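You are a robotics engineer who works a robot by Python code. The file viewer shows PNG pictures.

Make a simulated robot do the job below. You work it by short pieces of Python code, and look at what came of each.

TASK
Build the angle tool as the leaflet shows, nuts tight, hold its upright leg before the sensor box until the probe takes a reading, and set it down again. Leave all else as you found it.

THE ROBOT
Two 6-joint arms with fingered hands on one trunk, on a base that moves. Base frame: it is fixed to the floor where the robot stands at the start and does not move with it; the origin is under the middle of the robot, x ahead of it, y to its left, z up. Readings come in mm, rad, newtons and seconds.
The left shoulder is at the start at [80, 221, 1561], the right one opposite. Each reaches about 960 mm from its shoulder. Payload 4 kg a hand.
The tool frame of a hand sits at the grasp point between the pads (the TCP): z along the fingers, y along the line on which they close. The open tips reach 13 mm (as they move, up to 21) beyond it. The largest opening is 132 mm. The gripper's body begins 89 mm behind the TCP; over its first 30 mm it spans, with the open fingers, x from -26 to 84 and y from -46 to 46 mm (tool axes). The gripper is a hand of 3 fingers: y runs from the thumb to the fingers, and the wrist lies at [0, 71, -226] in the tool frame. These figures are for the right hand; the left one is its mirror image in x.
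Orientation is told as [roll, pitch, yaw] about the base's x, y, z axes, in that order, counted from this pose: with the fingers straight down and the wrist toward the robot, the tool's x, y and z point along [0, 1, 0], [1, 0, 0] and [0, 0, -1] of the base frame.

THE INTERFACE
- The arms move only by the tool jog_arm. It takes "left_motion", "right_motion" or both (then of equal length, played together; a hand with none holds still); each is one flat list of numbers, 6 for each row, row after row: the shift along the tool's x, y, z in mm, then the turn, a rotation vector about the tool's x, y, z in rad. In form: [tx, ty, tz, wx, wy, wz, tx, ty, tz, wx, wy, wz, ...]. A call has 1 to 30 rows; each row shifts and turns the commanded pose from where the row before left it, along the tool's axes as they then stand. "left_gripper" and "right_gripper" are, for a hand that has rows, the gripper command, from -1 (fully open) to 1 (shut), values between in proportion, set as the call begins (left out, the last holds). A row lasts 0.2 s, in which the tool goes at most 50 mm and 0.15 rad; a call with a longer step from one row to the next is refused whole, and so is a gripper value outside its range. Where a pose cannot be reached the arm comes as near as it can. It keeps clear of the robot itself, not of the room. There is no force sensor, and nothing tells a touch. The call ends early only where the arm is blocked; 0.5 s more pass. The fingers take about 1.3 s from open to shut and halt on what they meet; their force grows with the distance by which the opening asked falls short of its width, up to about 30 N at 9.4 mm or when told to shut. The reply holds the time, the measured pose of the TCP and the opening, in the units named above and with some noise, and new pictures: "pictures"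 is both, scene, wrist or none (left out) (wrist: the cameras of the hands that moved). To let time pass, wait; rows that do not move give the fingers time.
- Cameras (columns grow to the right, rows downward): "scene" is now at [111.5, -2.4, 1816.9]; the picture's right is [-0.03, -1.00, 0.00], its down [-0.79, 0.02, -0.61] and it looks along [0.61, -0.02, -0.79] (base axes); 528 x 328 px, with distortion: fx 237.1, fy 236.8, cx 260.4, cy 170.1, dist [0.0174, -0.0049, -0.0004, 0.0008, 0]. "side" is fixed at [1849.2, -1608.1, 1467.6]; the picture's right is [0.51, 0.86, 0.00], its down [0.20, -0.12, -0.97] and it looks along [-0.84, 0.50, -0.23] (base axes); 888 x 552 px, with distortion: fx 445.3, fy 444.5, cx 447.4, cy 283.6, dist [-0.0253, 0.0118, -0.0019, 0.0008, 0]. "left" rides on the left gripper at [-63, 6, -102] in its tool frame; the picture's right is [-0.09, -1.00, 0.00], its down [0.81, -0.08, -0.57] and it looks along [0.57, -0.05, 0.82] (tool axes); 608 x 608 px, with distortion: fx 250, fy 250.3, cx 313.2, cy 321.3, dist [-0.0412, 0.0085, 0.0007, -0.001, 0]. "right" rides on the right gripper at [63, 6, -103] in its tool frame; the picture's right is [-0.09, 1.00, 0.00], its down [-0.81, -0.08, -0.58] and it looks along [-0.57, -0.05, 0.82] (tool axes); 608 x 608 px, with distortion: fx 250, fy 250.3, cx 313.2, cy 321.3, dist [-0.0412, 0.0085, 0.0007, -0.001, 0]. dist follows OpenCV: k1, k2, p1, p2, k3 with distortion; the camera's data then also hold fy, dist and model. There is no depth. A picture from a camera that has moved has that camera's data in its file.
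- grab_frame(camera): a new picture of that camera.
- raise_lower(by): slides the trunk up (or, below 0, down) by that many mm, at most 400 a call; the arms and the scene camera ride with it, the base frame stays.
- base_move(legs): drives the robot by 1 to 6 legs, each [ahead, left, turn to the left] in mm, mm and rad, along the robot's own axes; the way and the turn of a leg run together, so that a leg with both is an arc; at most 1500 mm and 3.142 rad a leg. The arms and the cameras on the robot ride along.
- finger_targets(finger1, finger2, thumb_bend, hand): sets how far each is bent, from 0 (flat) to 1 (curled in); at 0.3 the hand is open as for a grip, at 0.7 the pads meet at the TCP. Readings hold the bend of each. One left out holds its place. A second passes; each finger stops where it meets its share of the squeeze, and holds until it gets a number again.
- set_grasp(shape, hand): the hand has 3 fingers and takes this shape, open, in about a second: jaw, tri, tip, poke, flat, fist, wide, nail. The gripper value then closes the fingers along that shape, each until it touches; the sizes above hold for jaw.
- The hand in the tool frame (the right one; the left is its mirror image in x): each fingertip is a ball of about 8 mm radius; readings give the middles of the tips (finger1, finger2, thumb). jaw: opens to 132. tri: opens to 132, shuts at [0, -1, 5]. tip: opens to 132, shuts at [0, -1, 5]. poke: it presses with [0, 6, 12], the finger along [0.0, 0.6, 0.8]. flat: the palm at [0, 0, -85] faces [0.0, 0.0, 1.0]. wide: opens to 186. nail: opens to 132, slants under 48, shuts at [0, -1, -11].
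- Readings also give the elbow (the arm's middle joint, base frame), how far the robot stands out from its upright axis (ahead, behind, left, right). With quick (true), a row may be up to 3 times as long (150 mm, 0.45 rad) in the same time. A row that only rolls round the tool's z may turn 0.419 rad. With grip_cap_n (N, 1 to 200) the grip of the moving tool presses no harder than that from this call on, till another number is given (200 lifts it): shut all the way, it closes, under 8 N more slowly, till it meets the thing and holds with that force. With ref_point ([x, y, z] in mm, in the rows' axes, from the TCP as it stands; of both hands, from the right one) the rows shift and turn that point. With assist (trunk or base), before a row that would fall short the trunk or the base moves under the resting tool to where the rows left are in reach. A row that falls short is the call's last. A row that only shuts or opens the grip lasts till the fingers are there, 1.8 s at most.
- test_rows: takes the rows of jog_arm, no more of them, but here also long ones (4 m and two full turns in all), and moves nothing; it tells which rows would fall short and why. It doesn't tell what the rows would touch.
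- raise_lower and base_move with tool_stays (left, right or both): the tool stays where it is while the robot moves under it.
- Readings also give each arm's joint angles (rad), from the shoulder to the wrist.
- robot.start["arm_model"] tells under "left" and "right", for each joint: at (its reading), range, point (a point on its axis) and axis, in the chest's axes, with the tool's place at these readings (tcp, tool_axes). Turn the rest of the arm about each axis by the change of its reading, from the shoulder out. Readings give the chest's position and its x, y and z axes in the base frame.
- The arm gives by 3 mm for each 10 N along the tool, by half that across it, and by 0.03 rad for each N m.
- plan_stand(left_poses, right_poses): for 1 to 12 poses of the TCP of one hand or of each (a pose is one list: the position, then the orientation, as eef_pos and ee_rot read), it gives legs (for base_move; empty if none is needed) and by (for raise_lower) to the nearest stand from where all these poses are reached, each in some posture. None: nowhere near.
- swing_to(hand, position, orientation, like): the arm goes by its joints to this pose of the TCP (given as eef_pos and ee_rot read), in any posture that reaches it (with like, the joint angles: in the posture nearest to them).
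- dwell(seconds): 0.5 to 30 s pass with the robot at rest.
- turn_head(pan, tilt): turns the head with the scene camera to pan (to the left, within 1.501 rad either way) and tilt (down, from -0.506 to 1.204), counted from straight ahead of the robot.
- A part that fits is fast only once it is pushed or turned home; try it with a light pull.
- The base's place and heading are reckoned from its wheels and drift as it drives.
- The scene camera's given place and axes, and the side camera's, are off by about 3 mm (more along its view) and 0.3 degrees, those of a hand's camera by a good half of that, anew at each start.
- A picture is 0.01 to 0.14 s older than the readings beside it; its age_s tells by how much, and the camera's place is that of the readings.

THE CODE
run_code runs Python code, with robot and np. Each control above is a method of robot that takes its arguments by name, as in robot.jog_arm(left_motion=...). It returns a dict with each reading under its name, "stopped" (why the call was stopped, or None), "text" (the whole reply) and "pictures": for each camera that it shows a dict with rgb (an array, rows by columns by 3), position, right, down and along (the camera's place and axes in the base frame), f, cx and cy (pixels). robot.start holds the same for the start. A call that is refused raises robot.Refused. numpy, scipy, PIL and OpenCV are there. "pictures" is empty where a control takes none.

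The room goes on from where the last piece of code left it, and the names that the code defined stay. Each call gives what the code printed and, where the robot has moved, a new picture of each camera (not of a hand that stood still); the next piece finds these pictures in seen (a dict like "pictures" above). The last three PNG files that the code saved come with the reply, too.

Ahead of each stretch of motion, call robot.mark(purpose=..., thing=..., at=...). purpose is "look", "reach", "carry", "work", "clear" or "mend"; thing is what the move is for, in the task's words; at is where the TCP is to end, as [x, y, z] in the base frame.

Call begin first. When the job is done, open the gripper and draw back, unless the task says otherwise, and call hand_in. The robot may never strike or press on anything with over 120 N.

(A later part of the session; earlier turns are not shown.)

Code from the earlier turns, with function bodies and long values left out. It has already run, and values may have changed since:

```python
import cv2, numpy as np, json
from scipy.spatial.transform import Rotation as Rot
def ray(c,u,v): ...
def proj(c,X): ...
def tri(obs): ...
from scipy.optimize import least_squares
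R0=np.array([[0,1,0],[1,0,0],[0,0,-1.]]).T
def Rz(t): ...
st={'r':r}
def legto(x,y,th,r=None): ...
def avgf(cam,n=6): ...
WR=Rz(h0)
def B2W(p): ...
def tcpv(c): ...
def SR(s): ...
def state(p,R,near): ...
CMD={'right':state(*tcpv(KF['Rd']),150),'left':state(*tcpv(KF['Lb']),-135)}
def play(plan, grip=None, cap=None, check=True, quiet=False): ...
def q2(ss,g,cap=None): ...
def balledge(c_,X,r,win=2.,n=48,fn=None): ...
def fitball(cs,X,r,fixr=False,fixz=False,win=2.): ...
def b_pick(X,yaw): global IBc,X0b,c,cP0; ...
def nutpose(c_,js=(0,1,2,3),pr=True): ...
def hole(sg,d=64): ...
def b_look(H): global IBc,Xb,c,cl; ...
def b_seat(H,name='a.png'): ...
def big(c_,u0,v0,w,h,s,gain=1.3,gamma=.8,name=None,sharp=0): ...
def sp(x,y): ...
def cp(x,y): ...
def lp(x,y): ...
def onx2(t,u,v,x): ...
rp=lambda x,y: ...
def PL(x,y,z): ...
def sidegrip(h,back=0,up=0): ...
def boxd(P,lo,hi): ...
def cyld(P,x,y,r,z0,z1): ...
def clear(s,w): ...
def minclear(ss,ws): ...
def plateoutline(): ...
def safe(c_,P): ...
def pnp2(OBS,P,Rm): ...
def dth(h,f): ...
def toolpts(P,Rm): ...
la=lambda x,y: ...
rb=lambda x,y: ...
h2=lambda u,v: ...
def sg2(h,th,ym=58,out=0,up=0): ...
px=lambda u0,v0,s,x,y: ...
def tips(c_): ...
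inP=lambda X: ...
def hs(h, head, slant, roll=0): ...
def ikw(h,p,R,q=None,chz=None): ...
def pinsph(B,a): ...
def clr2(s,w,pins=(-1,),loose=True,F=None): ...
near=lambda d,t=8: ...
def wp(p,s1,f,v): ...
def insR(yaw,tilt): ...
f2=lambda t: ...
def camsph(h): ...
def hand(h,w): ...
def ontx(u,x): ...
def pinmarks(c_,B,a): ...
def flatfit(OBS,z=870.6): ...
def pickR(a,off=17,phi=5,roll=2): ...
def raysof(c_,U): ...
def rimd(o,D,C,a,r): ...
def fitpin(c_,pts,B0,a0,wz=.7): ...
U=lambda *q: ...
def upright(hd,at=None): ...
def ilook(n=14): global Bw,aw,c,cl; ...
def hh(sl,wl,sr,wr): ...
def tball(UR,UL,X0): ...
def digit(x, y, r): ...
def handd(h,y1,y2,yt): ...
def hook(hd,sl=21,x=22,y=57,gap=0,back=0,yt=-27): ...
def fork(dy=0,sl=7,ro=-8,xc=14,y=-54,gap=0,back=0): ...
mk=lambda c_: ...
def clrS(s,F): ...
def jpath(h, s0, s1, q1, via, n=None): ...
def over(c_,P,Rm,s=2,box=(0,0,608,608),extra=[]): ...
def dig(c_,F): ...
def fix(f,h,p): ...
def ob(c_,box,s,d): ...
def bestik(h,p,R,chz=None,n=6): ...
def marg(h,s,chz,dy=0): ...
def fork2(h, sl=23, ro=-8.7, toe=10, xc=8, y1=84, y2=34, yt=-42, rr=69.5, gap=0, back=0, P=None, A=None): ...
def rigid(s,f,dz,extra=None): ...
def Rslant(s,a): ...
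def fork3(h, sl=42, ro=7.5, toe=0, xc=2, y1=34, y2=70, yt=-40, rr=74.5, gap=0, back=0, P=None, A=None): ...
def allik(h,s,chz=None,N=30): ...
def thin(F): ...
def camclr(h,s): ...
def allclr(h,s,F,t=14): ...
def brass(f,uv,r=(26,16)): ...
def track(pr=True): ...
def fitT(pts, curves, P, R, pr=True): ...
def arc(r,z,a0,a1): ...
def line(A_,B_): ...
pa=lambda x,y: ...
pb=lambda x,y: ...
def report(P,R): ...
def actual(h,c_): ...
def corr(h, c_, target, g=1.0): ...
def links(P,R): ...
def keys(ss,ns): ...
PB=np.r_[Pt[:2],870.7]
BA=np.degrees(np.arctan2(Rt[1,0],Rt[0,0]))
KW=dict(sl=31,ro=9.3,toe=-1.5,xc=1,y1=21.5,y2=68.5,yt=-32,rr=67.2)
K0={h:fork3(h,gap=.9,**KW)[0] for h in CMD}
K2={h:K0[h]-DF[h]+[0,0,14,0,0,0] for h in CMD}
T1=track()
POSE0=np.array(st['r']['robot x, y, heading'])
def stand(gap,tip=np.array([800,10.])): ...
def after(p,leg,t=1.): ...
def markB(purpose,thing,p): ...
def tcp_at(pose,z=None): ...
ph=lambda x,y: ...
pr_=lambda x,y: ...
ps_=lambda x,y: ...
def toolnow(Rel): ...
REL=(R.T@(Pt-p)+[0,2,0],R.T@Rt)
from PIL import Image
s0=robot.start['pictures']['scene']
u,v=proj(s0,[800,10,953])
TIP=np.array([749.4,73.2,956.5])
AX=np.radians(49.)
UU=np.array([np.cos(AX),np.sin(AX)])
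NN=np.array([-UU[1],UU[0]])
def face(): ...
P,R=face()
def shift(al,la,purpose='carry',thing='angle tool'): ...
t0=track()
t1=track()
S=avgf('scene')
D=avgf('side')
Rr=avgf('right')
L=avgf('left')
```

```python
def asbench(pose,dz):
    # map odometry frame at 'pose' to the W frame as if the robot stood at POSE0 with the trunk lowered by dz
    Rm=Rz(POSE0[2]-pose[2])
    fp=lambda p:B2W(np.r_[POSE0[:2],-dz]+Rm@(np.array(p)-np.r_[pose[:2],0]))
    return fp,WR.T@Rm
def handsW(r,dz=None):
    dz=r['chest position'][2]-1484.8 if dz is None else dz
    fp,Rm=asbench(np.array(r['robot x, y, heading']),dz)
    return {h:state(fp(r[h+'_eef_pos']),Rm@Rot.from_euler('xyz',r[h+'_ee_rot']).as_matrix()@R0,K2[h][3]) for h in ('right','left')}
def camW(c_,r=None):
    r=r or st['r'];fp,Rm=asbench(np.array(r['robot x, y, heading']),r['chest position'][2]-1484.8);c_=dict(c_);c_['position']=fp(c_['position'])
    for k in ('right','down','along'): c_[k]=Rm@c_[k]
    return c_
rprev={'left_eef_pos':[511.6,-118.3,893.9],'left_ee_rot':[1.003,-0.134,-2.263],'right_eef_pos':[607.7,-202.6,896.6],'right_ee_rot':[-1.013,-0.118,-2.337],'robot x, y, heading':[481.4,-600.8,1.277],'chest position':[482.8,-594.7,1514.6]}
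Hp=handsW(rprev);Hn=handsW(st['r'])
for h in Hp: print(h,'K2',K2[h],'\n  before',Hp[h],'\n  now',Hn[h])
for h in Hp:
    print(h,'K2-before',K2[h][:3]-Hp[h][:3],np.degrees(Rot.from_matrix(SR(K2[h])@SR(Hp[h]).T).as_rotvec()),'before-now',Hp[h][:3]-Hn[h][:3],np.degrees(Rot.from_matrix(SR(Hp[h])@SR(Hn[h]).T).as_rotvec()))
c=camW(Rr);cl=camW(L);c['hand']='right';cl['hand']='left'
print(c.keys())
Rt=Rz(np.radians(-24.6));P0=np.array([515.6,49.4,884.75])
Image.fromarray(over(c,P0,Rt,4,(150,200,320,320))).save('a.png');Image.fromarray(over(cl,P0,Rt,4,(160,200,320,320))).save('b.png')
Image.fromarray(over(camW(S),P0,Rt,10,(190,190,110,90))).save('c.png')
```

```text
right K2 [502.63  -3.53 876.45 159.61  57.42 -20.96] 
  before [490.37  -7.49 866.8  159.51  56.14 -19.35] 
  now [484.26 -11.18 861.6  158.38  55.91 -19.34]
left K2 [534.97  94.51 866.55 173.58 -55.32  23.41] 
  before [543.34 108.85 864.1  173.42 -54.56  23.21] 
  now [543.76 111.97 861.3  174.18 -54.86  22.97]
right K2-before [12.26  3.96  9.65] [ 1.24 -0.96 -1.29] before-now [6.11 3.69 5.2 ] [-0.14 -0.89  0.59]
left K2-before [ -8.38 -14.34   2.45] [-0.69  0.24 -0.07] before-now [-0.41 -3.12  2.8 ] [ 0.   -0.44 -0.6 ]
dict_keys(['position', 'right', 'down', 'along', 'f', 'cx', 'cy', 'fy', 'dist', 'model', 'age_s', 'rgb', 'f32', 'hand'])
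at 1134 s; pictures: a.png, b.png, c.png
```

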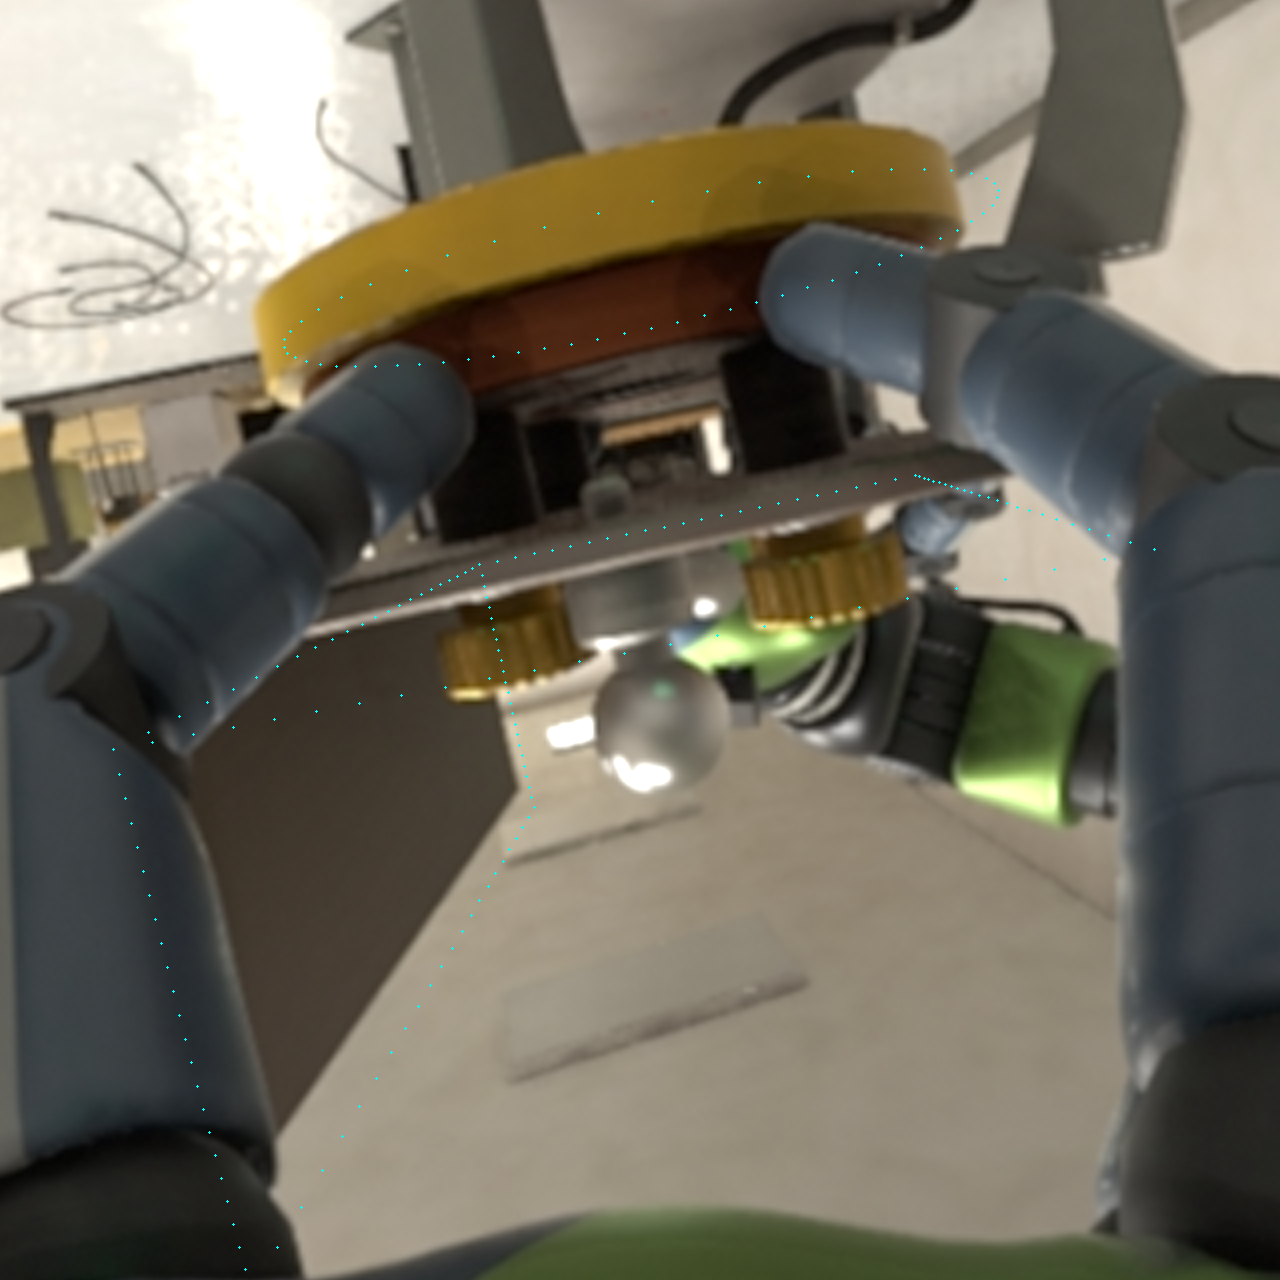

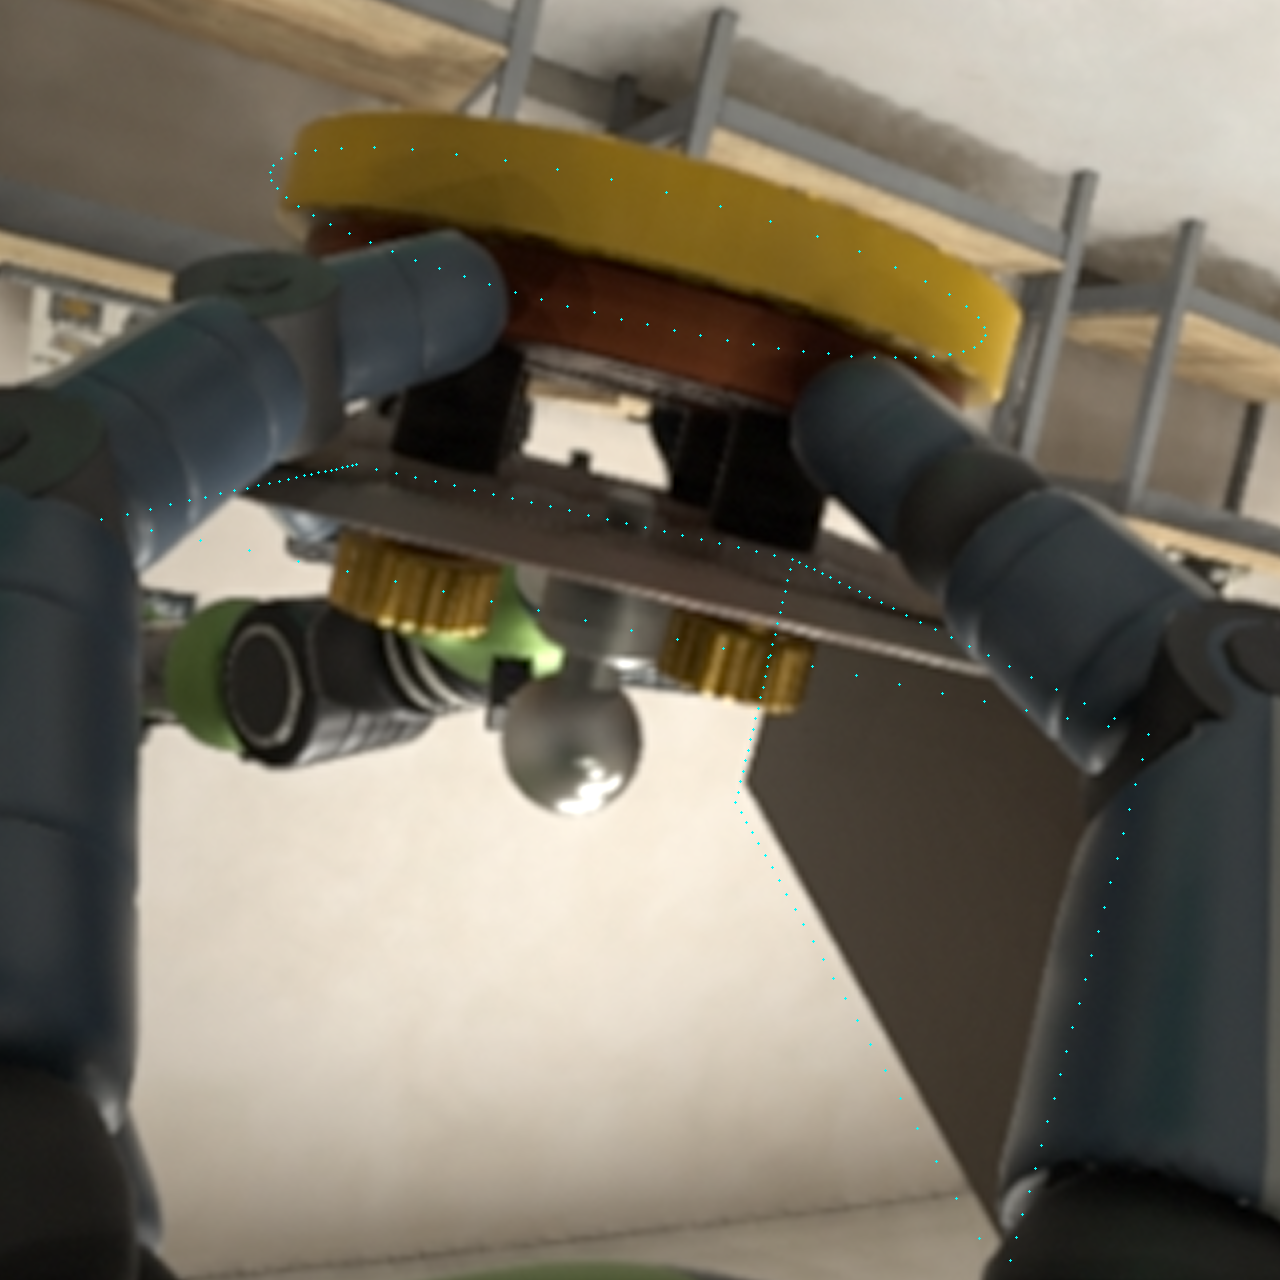

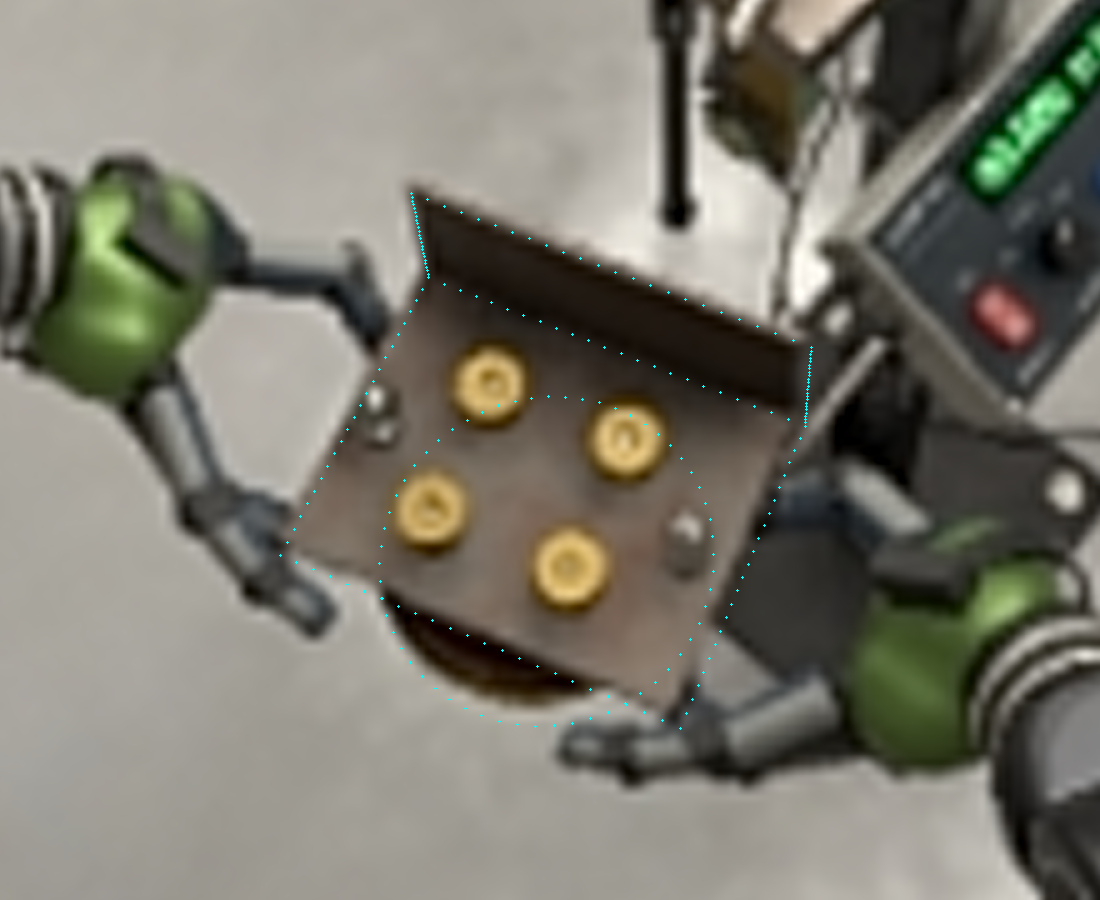

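```python
pr_=lambda x,y:px(150,200,4,x,y);pl_=lambda x,y:px(160,200,4,x,y)
t=np.linspace(0,1,12)[:,None];seg=lambda a,b:np.array(a,float)+t*(np.array(b,float)-np.array(a,float))
pts=[(c,(66.5,79.6,69.6),pr_(518,790)),(cl,(66.5,-79.6,69.6),pl_(747,780))]
cur=[(c,arc(64.65,-50.4,200,340),[pr_(*u) for u in [(330,243),(450,189),(600,151),(750,128),(850,124)]]),
(cl,arc(64.65,-50.4,20,160),[pl_(*u) for u in [(420,112),(550,122),(700,155),(850,205),(950,255)]]),
(c,seg((-53.6,-79.6,0),(66.5,-79.6,0)),[pr_(*u) for u in [(310,637),(570,582),(1000,476)]]),
(cl,seg((-53.6,79.6,0),(66.5,79.6,0)),[pl_(*u) for u in [(250,496),(600,588),(980,673)]]),
(c,seg((66.5,-79.6,69.6),(66.5,79.6,69.6)),[pr_(*u) for u in [(280,1133),(400,960)]]),
(cl,seg((66.5,-79.6,69.6),(66.5,79.6,69.6)),[pl_(*u) for u in [(995,1228),(870,1003)]])]
Pn,Rn=fitT(pts,cur,P0-[0,0,6],Rt)
report(Pn,Rn);links(Pn,Rn)
Image.fromarray(over(c,Pn,Rn,4,(150,200,320,320))).save('a.png');Image.fromarray(over(cl,Pn,Rn,4,(160,200,320,320))).save('b.png')
print(tcpv(c)[0],tcpv(cl)[0])
for h in K0: print(h,fork3(h,**KW,P=PB,A=BA)[1])
```

```text
plate [520.39  48.47 877.94] ypr [-23.45  -1.63   1.75] res [ 2.5  2.2  2.5  0.  -0.2 -1.   0.1  0.6  0.7  0.5 -0.8 -0.7  0.   1.7 -0.1  1.  -0.6  0.3 -1.3  0.3  0.5  1.9 -0.5 -1.5]
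base lowest 824.9 at 225.7 highest 830.3
right tips in tool [[-34.7, -68.8, 844.8], [-77.3, -51.3, 871.9], [21.3, -67.4, 846.3]]
left tips in tool [[-28.8, 66.3, 844.8], [-71.8, 54.2, 873.2], [25.7, 61.6, 846.9]]
right finger [[-35.0, -68.0, 845.0], [-43.0, -74.0, 850.0], [-50.0, -80.0, 856.0], [-55.0, -93.0, 866.0], [-61.0, -105.0, 875.0]] 
    thumb [[21.0, -66.0, 846.0], [28.0, -73.0, 849.0], [34.0, -81.0, 853.0], [38.0, -94.0, 861.0], [42.0, -107.0, 869.0]] 
    upper [[-78.0, -51.0, 872.0], [-80.0, -67.0, 883.0], [-76.0, -90.0, 898.0]]
left finger [[-29.0, 66.0, 845.0], [-36.0, 73.0, 850.0], [-44.0, 80.0, 856.0], [-48.0, 93.0, 864.0], [-53.0, 106.0, 873.0]] 
    thumb [[25.0, 61.0, 846.0], [32.0, 68.0, 849.0], [39.0, 76.0, 852.0], [44.0, 89.0, 859.0], [49.0, 102.0, 866.0]] 
    upper [[-72.0, 54.0, 873.0], [-73.0, 70.0, 883.0], [-69.0, 94.0, 897.0]]
[484.29 -10.66 859.45] [543.45 111.45 863.9 ]
right {'tops': array([ 0.2, -0.2]), 'cx': array([-42.5,  47.2]), 'tips': [[-23.8, -62.8, 843.5], [-66.7, -47.8, 870.3], [30.9, -59.7, 846.2]]}
left {'tops': array([ 0.2, -0.2]), 'cx': array([-42.5,  47.2]), 'tips': [[-23.8, 62.8, 843.5], [-66.7, 47.8, 870.3], [30.9, 59.7, 846.2]]}
at 1134 s; pictures: a.png, b.png
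```

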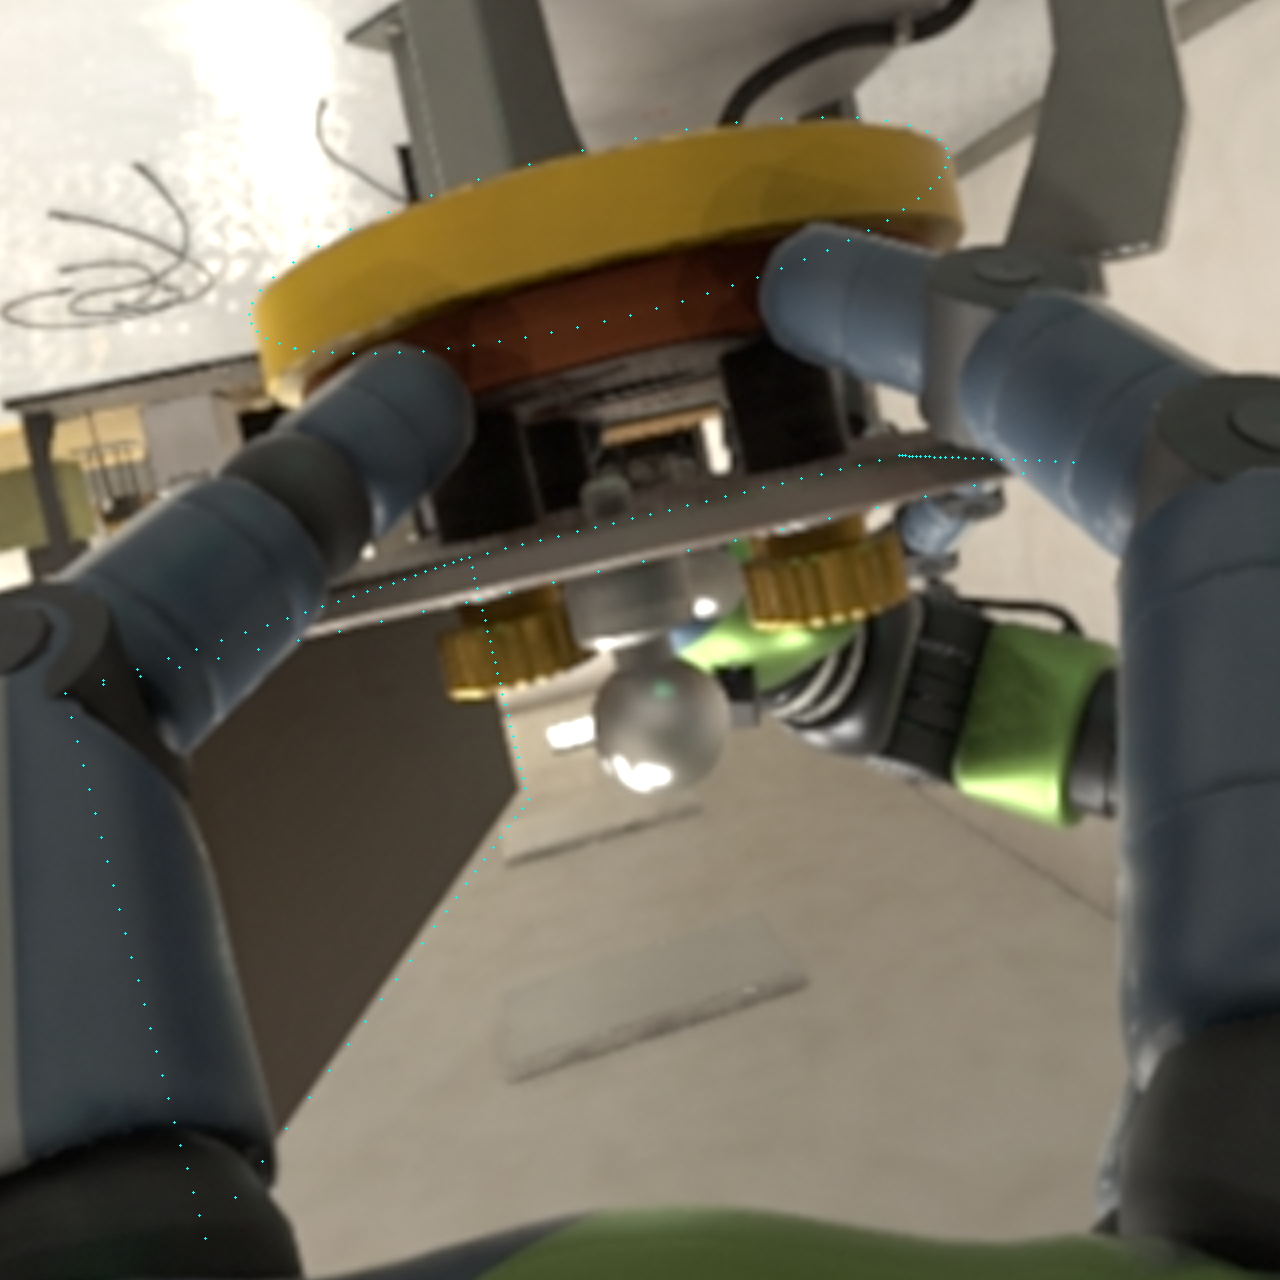

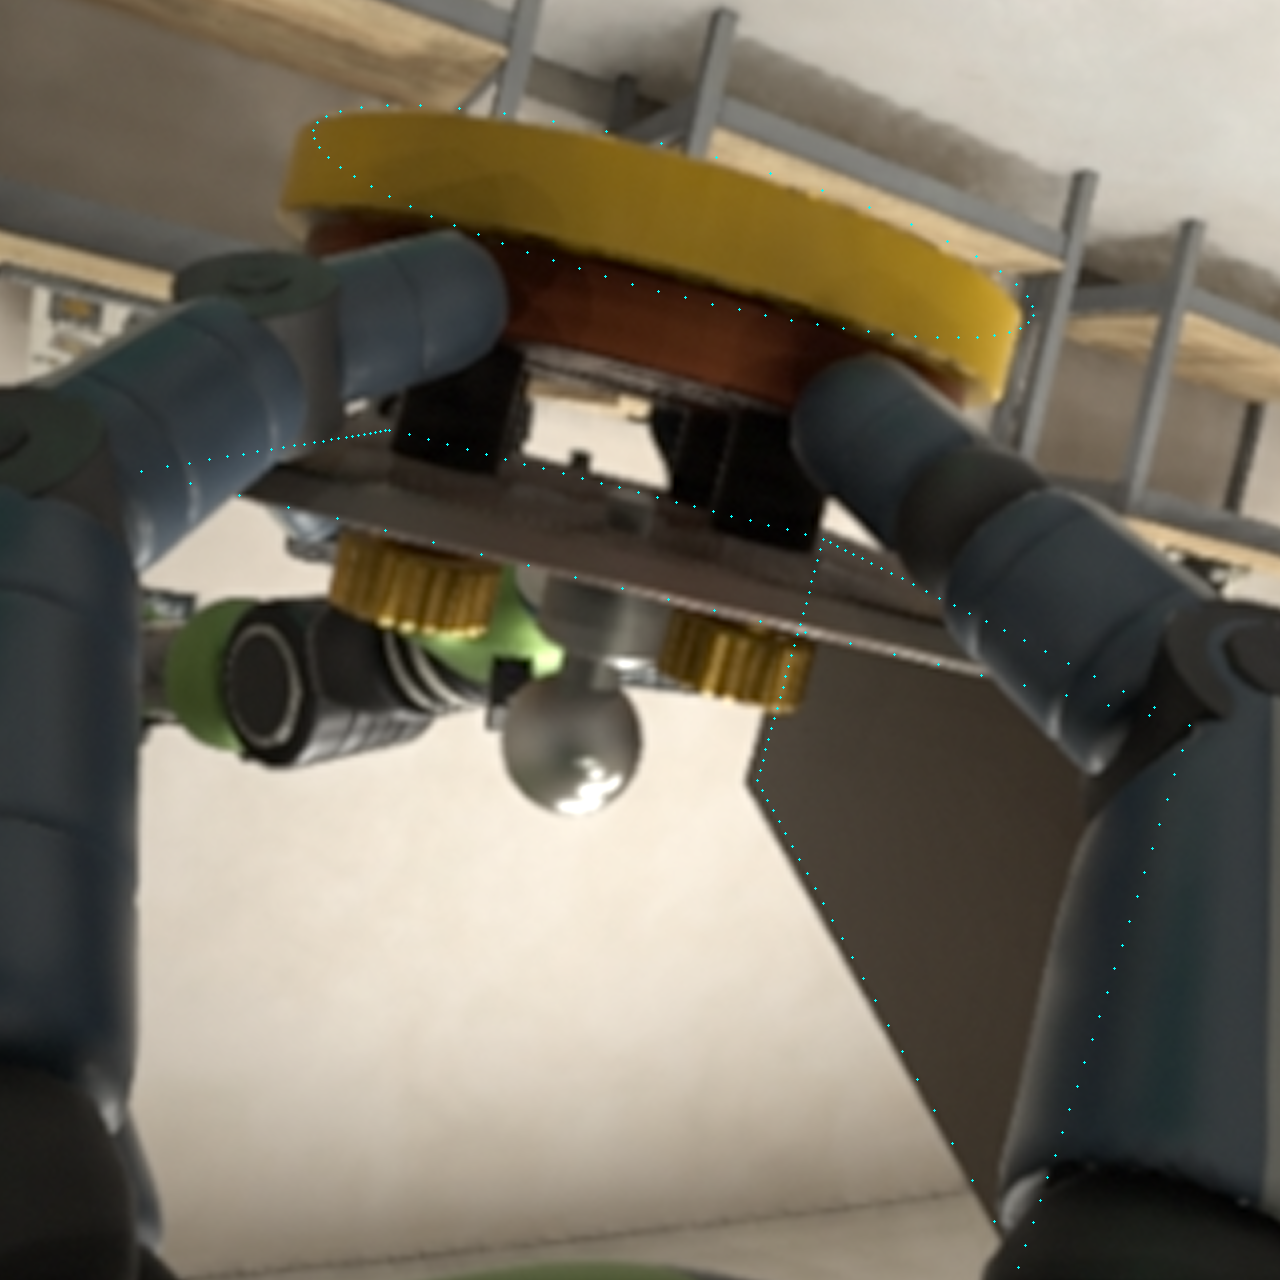

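```python
Rr=avgf('right',10);L=avgf('left',10)
big(Rr,0,190,150,310,5,gain=1.6,gamma=.7,name='a.png',sharp=.5);big(L,458,190,150,310,5,gain=1.6,gamma=.7,name='b.png',sharp=.5)
big(L,468,40,140,220,6,gain=1.4,gamma=.8,name='c.png',sharp=.5)
```

```text
at 1134 s; pictures: a.png, b.png, c.png
```

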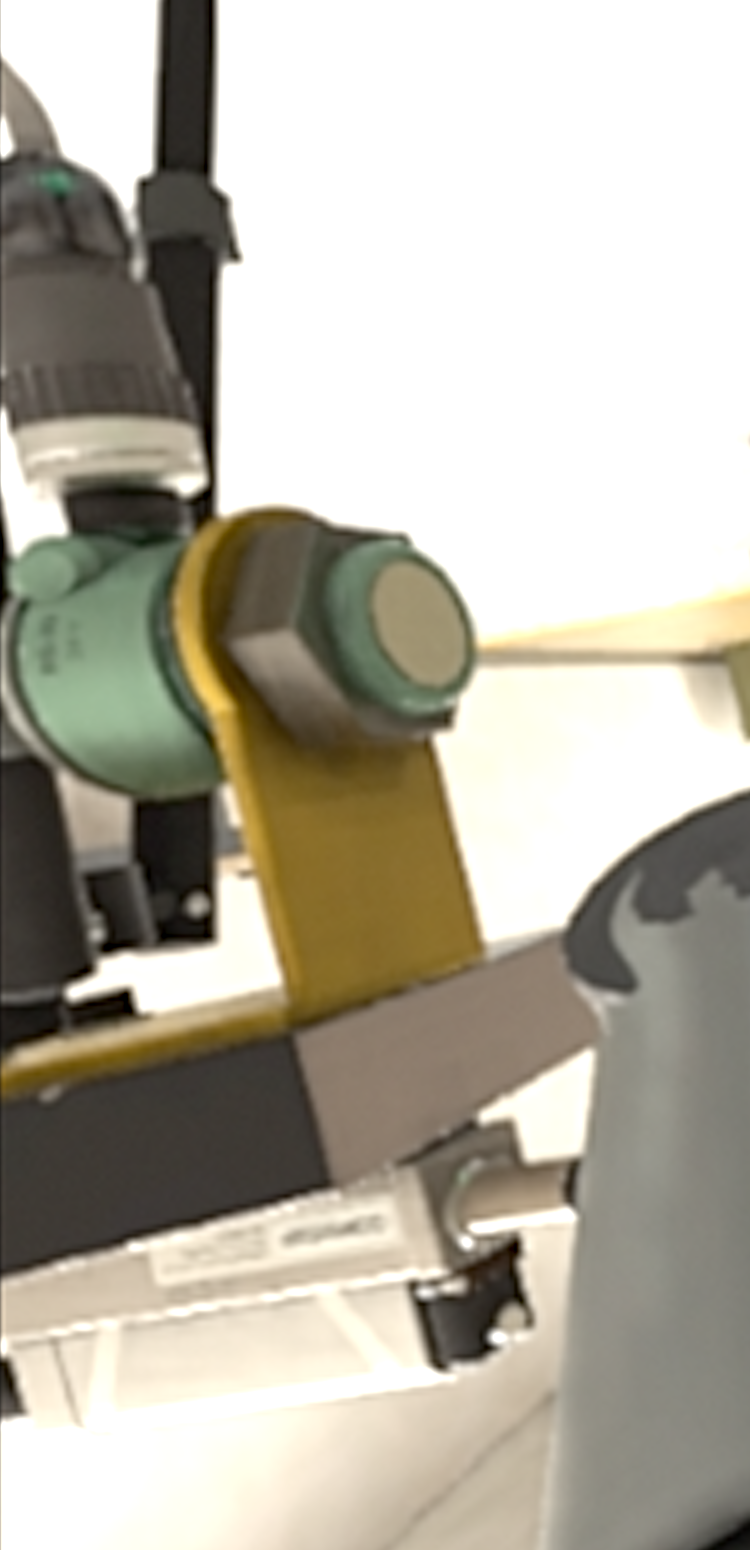

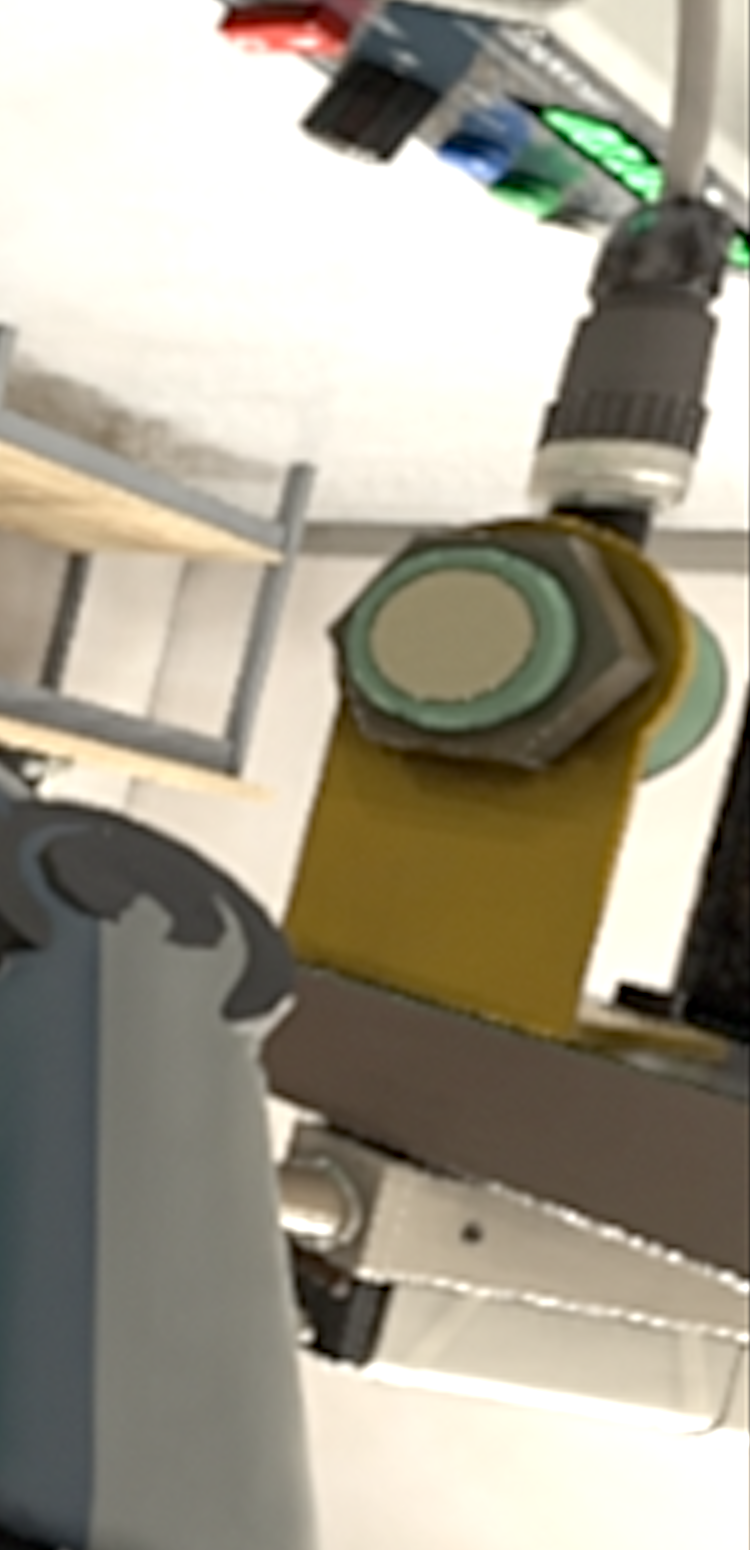

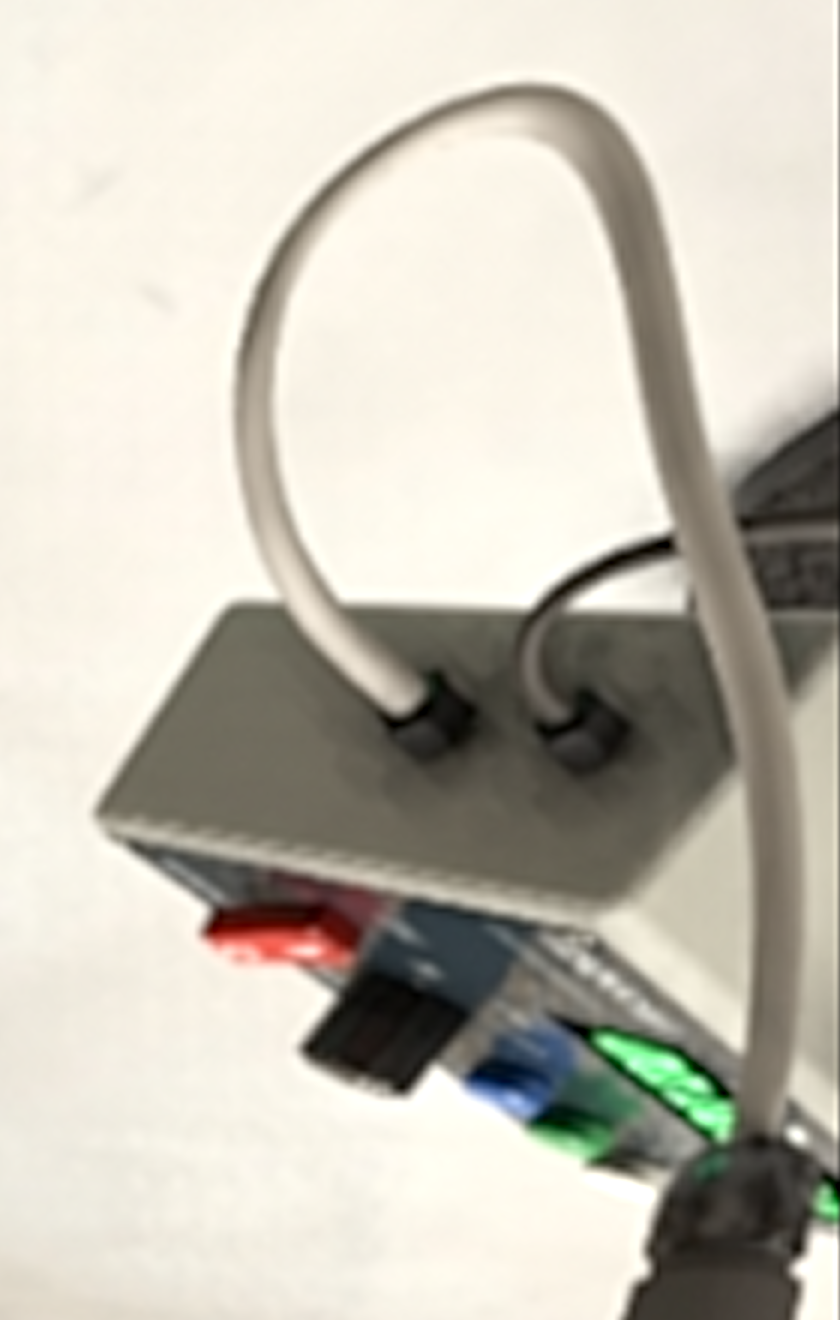

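```python
c=camW(Rr);cl=camW(L);c['hand']='right';cl['hand']='left';cs=camW(S)
pr_=lambda x,y:px(0,190,5,x,y);pl_=lambda x,y:px(458,190,5,x,y)
Ry_=Rz(np.radians(-24.2))
def T_(X): return (Ry_.T@(X-np.r_[Pn[:2],0])+[0,0,30]).round(1)
for n,a,b in [('face',(418,622),(453,635)),('rod root',(478,1207),(318,1205)),('black spot',(513,1325),(305,1333)),('LED',(57,182),(645,222)),('conn',(110,440),(610,460)),('br r',(290,1015),(295,965)),('br l',(483,957),(580,1035)),('hous bl',(515,1125),(388,1163)),('hous br',(410,1165),(297,1125))]:
    X,e=tri([(c,*pr_(*a)),(cl,*pl_(*b))]);print(n,T_(X),e)
fp,Rm_=asbench(np.array(st['r']['robot x, y, heading']),30);print('tip',T_(fp(TIP)),'plate',T_(Pn))
def ell(cam,pf,us,X0):
    # circle in a vertical plane
    def f(q):
        n=np.array([np.cos(q[3])*np.cos(q[4]),np.sin(q[3])*np.cos(q[4]),np.sin(q[4])]);o=[]
        for cam_,pf_,us_ in zip(cam,pf,us):
            for u in us_:
                o0,d=ray(cam_,*pf_(*u));X=o0+d*((q[:3]-o0)@n)/(d@n);o.append(np.linalg.norm(X-q[:3])-q[5])
        return o
    s=least_squares(f,np.r_[X0,np.radians(-24),0,8]);return s
X0,_=tri([(c,*pr_(418,622)),(cl,*pl_(453,635))])
s=ell([c,cl],[pr_,pl_],[[(372,600),(380,570),(402,559),(440,580),(464,640),(455,676),(435,686),(395,663)],[(371,640),(395,592),(460,570),(515,585),(535,625),(510,678),(440,700),(390,683)]],X0)
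print(T_(s.x[:3]),np.degrees(s.x[3:5]),s.x[5],np.round(s.fun,2))
```

```text
face [195.5  -1.1 854.7] [1.3, 1.3]
rod root [205.1  -6.8 956.1] [1.9, 1.9]
black spot [207.1  -4.6 978.6] [1.8, 1.8]
LED [229.1 -14.  771.6] [0.5, 0.5]
conn [232.4 -13.1 814.8] [0.9, 0.9]
br r [207.3 -25.3 916. ] [3.0, 3.0]
br l [218.1  15.6 915.2] [0.9, 0.9]
hous bl [205.1   2.7 944.7] [0.9, 0.9]
hous br [205.7 -15.1 944.7] [2.0, 2.0]
tip [168.5   1.4 956.5] plate [  0.    0.  907.9]
[194.9  -1.1 854.8] [-43.47  -1.03] 11.300470774237134 [ 0.32  0.94  1.06  0.89 -0.13 -0.93 -1.33 -0.97  0.09 -0.92 -1.52 -0.62 -0.15  0.81  1.24  1.22]
at 1134 s; pictures: none, as the robot has not moved
```

```python
for h in Hp: CMD[h]=Hp[h].copy()
K3={h:K2[h]-np.r_[0,0,17,0,0,0] for h in K2}
markB('mend','angle tool',np.array(st['r']['right_eef_pos'])+[0,0,-12])
mid={h:K2[h]-np.r_[0,0,8,0,0,0] for h in K2}
r=play({h:keys([Hp[h],mid[h],K3[h]],[5,3]) for h in K2},check=False,quiet=True)
def hold():
    r=st['r'];H=handsW(r,r['chest position'][2]-1484.8)
    for h in H: print(h,H[h],r[h+'_bend'],r[h+'_fingertips'])
    print('dist',np.linalg.norm(H['left'][:2]-H['right'][:2]).round(1),'t',r['time'],'chest',r['chest position'],r['robot x, y, heading']);t=track();print((t-T1).round(1));return H
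H=hold()
```

```text
right [493.62 -12.47 851.8  158.3   56.94 -21.31] [0.62, 0.33, 0.56] [[12.1, 21.4, 4.5], [-12.3, 69.0, 5.0], [0.0, -35.1, 6.6]]
left [544.93 103.45 851.1  175.3  -55.79  21.38] [0.63, 0.33, 0.53] [[-12.1, 19.1, 5.2], [11.8, 68.5, 4.4], [0.1, -34.8, 3.1]]
dist 126.8 t 1135.9 chest [561.5, -491.0, 1514.0] [560.9, -498.8, 1.281]
[276.8 363.4 360.9 349.1 266.1 355.4 352.  372.5] [422. 609. 736. 564.]
[-11.8  -0.6  -9.4   1.1  11.8   4.3  15.7   4.5]
at 1136 s; pictures: scene, right, left, side
```

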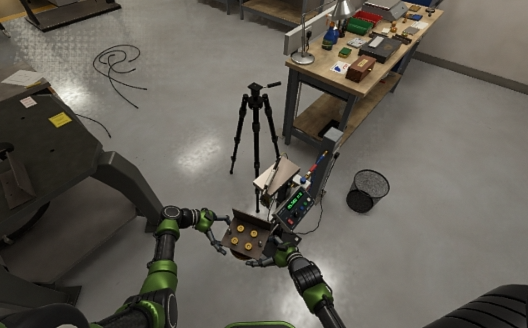

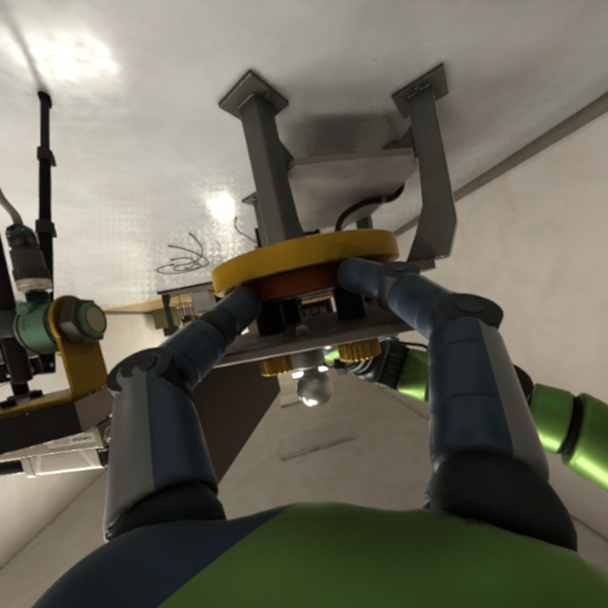

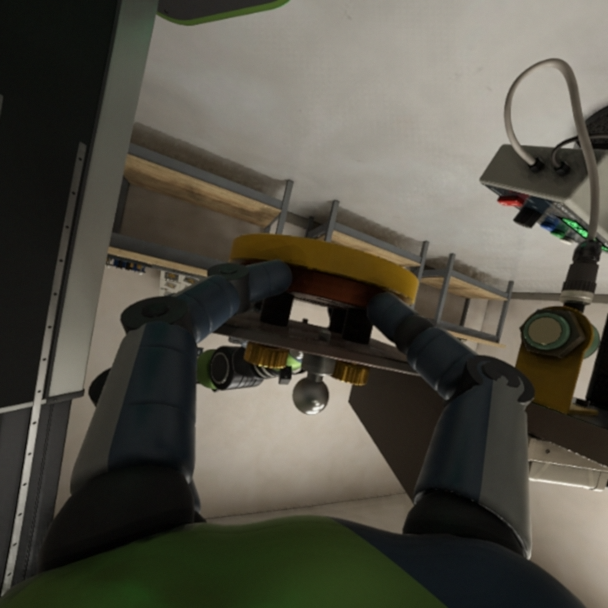

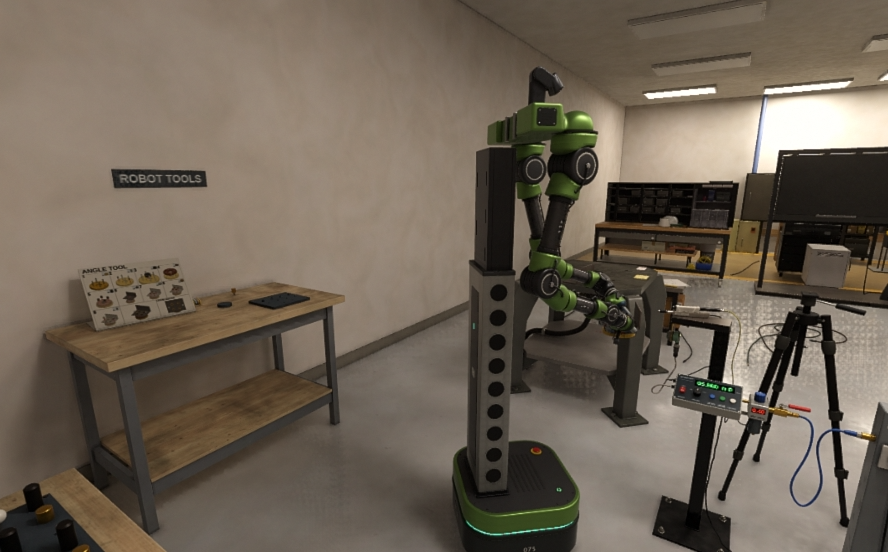

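```python
S=avgf('scene');D=avgf('side',10);Rr=avgf('right');L=avgf('left')
c=camW(Rr);cl=camW(L);c['hand']='right';cl['hand']='left'
big(c,150,200,320,320,4,gain=1.6,gamma=.7,name='a.png');big(cl,160,200,320,320,4,gain=1.6,gamma=.7,name='b.png');big(D,590,280,170,130,8,gain=1.2,name='c.png')
```

```text
at 1138 s; pictures: a.png, b.png, c.png
```

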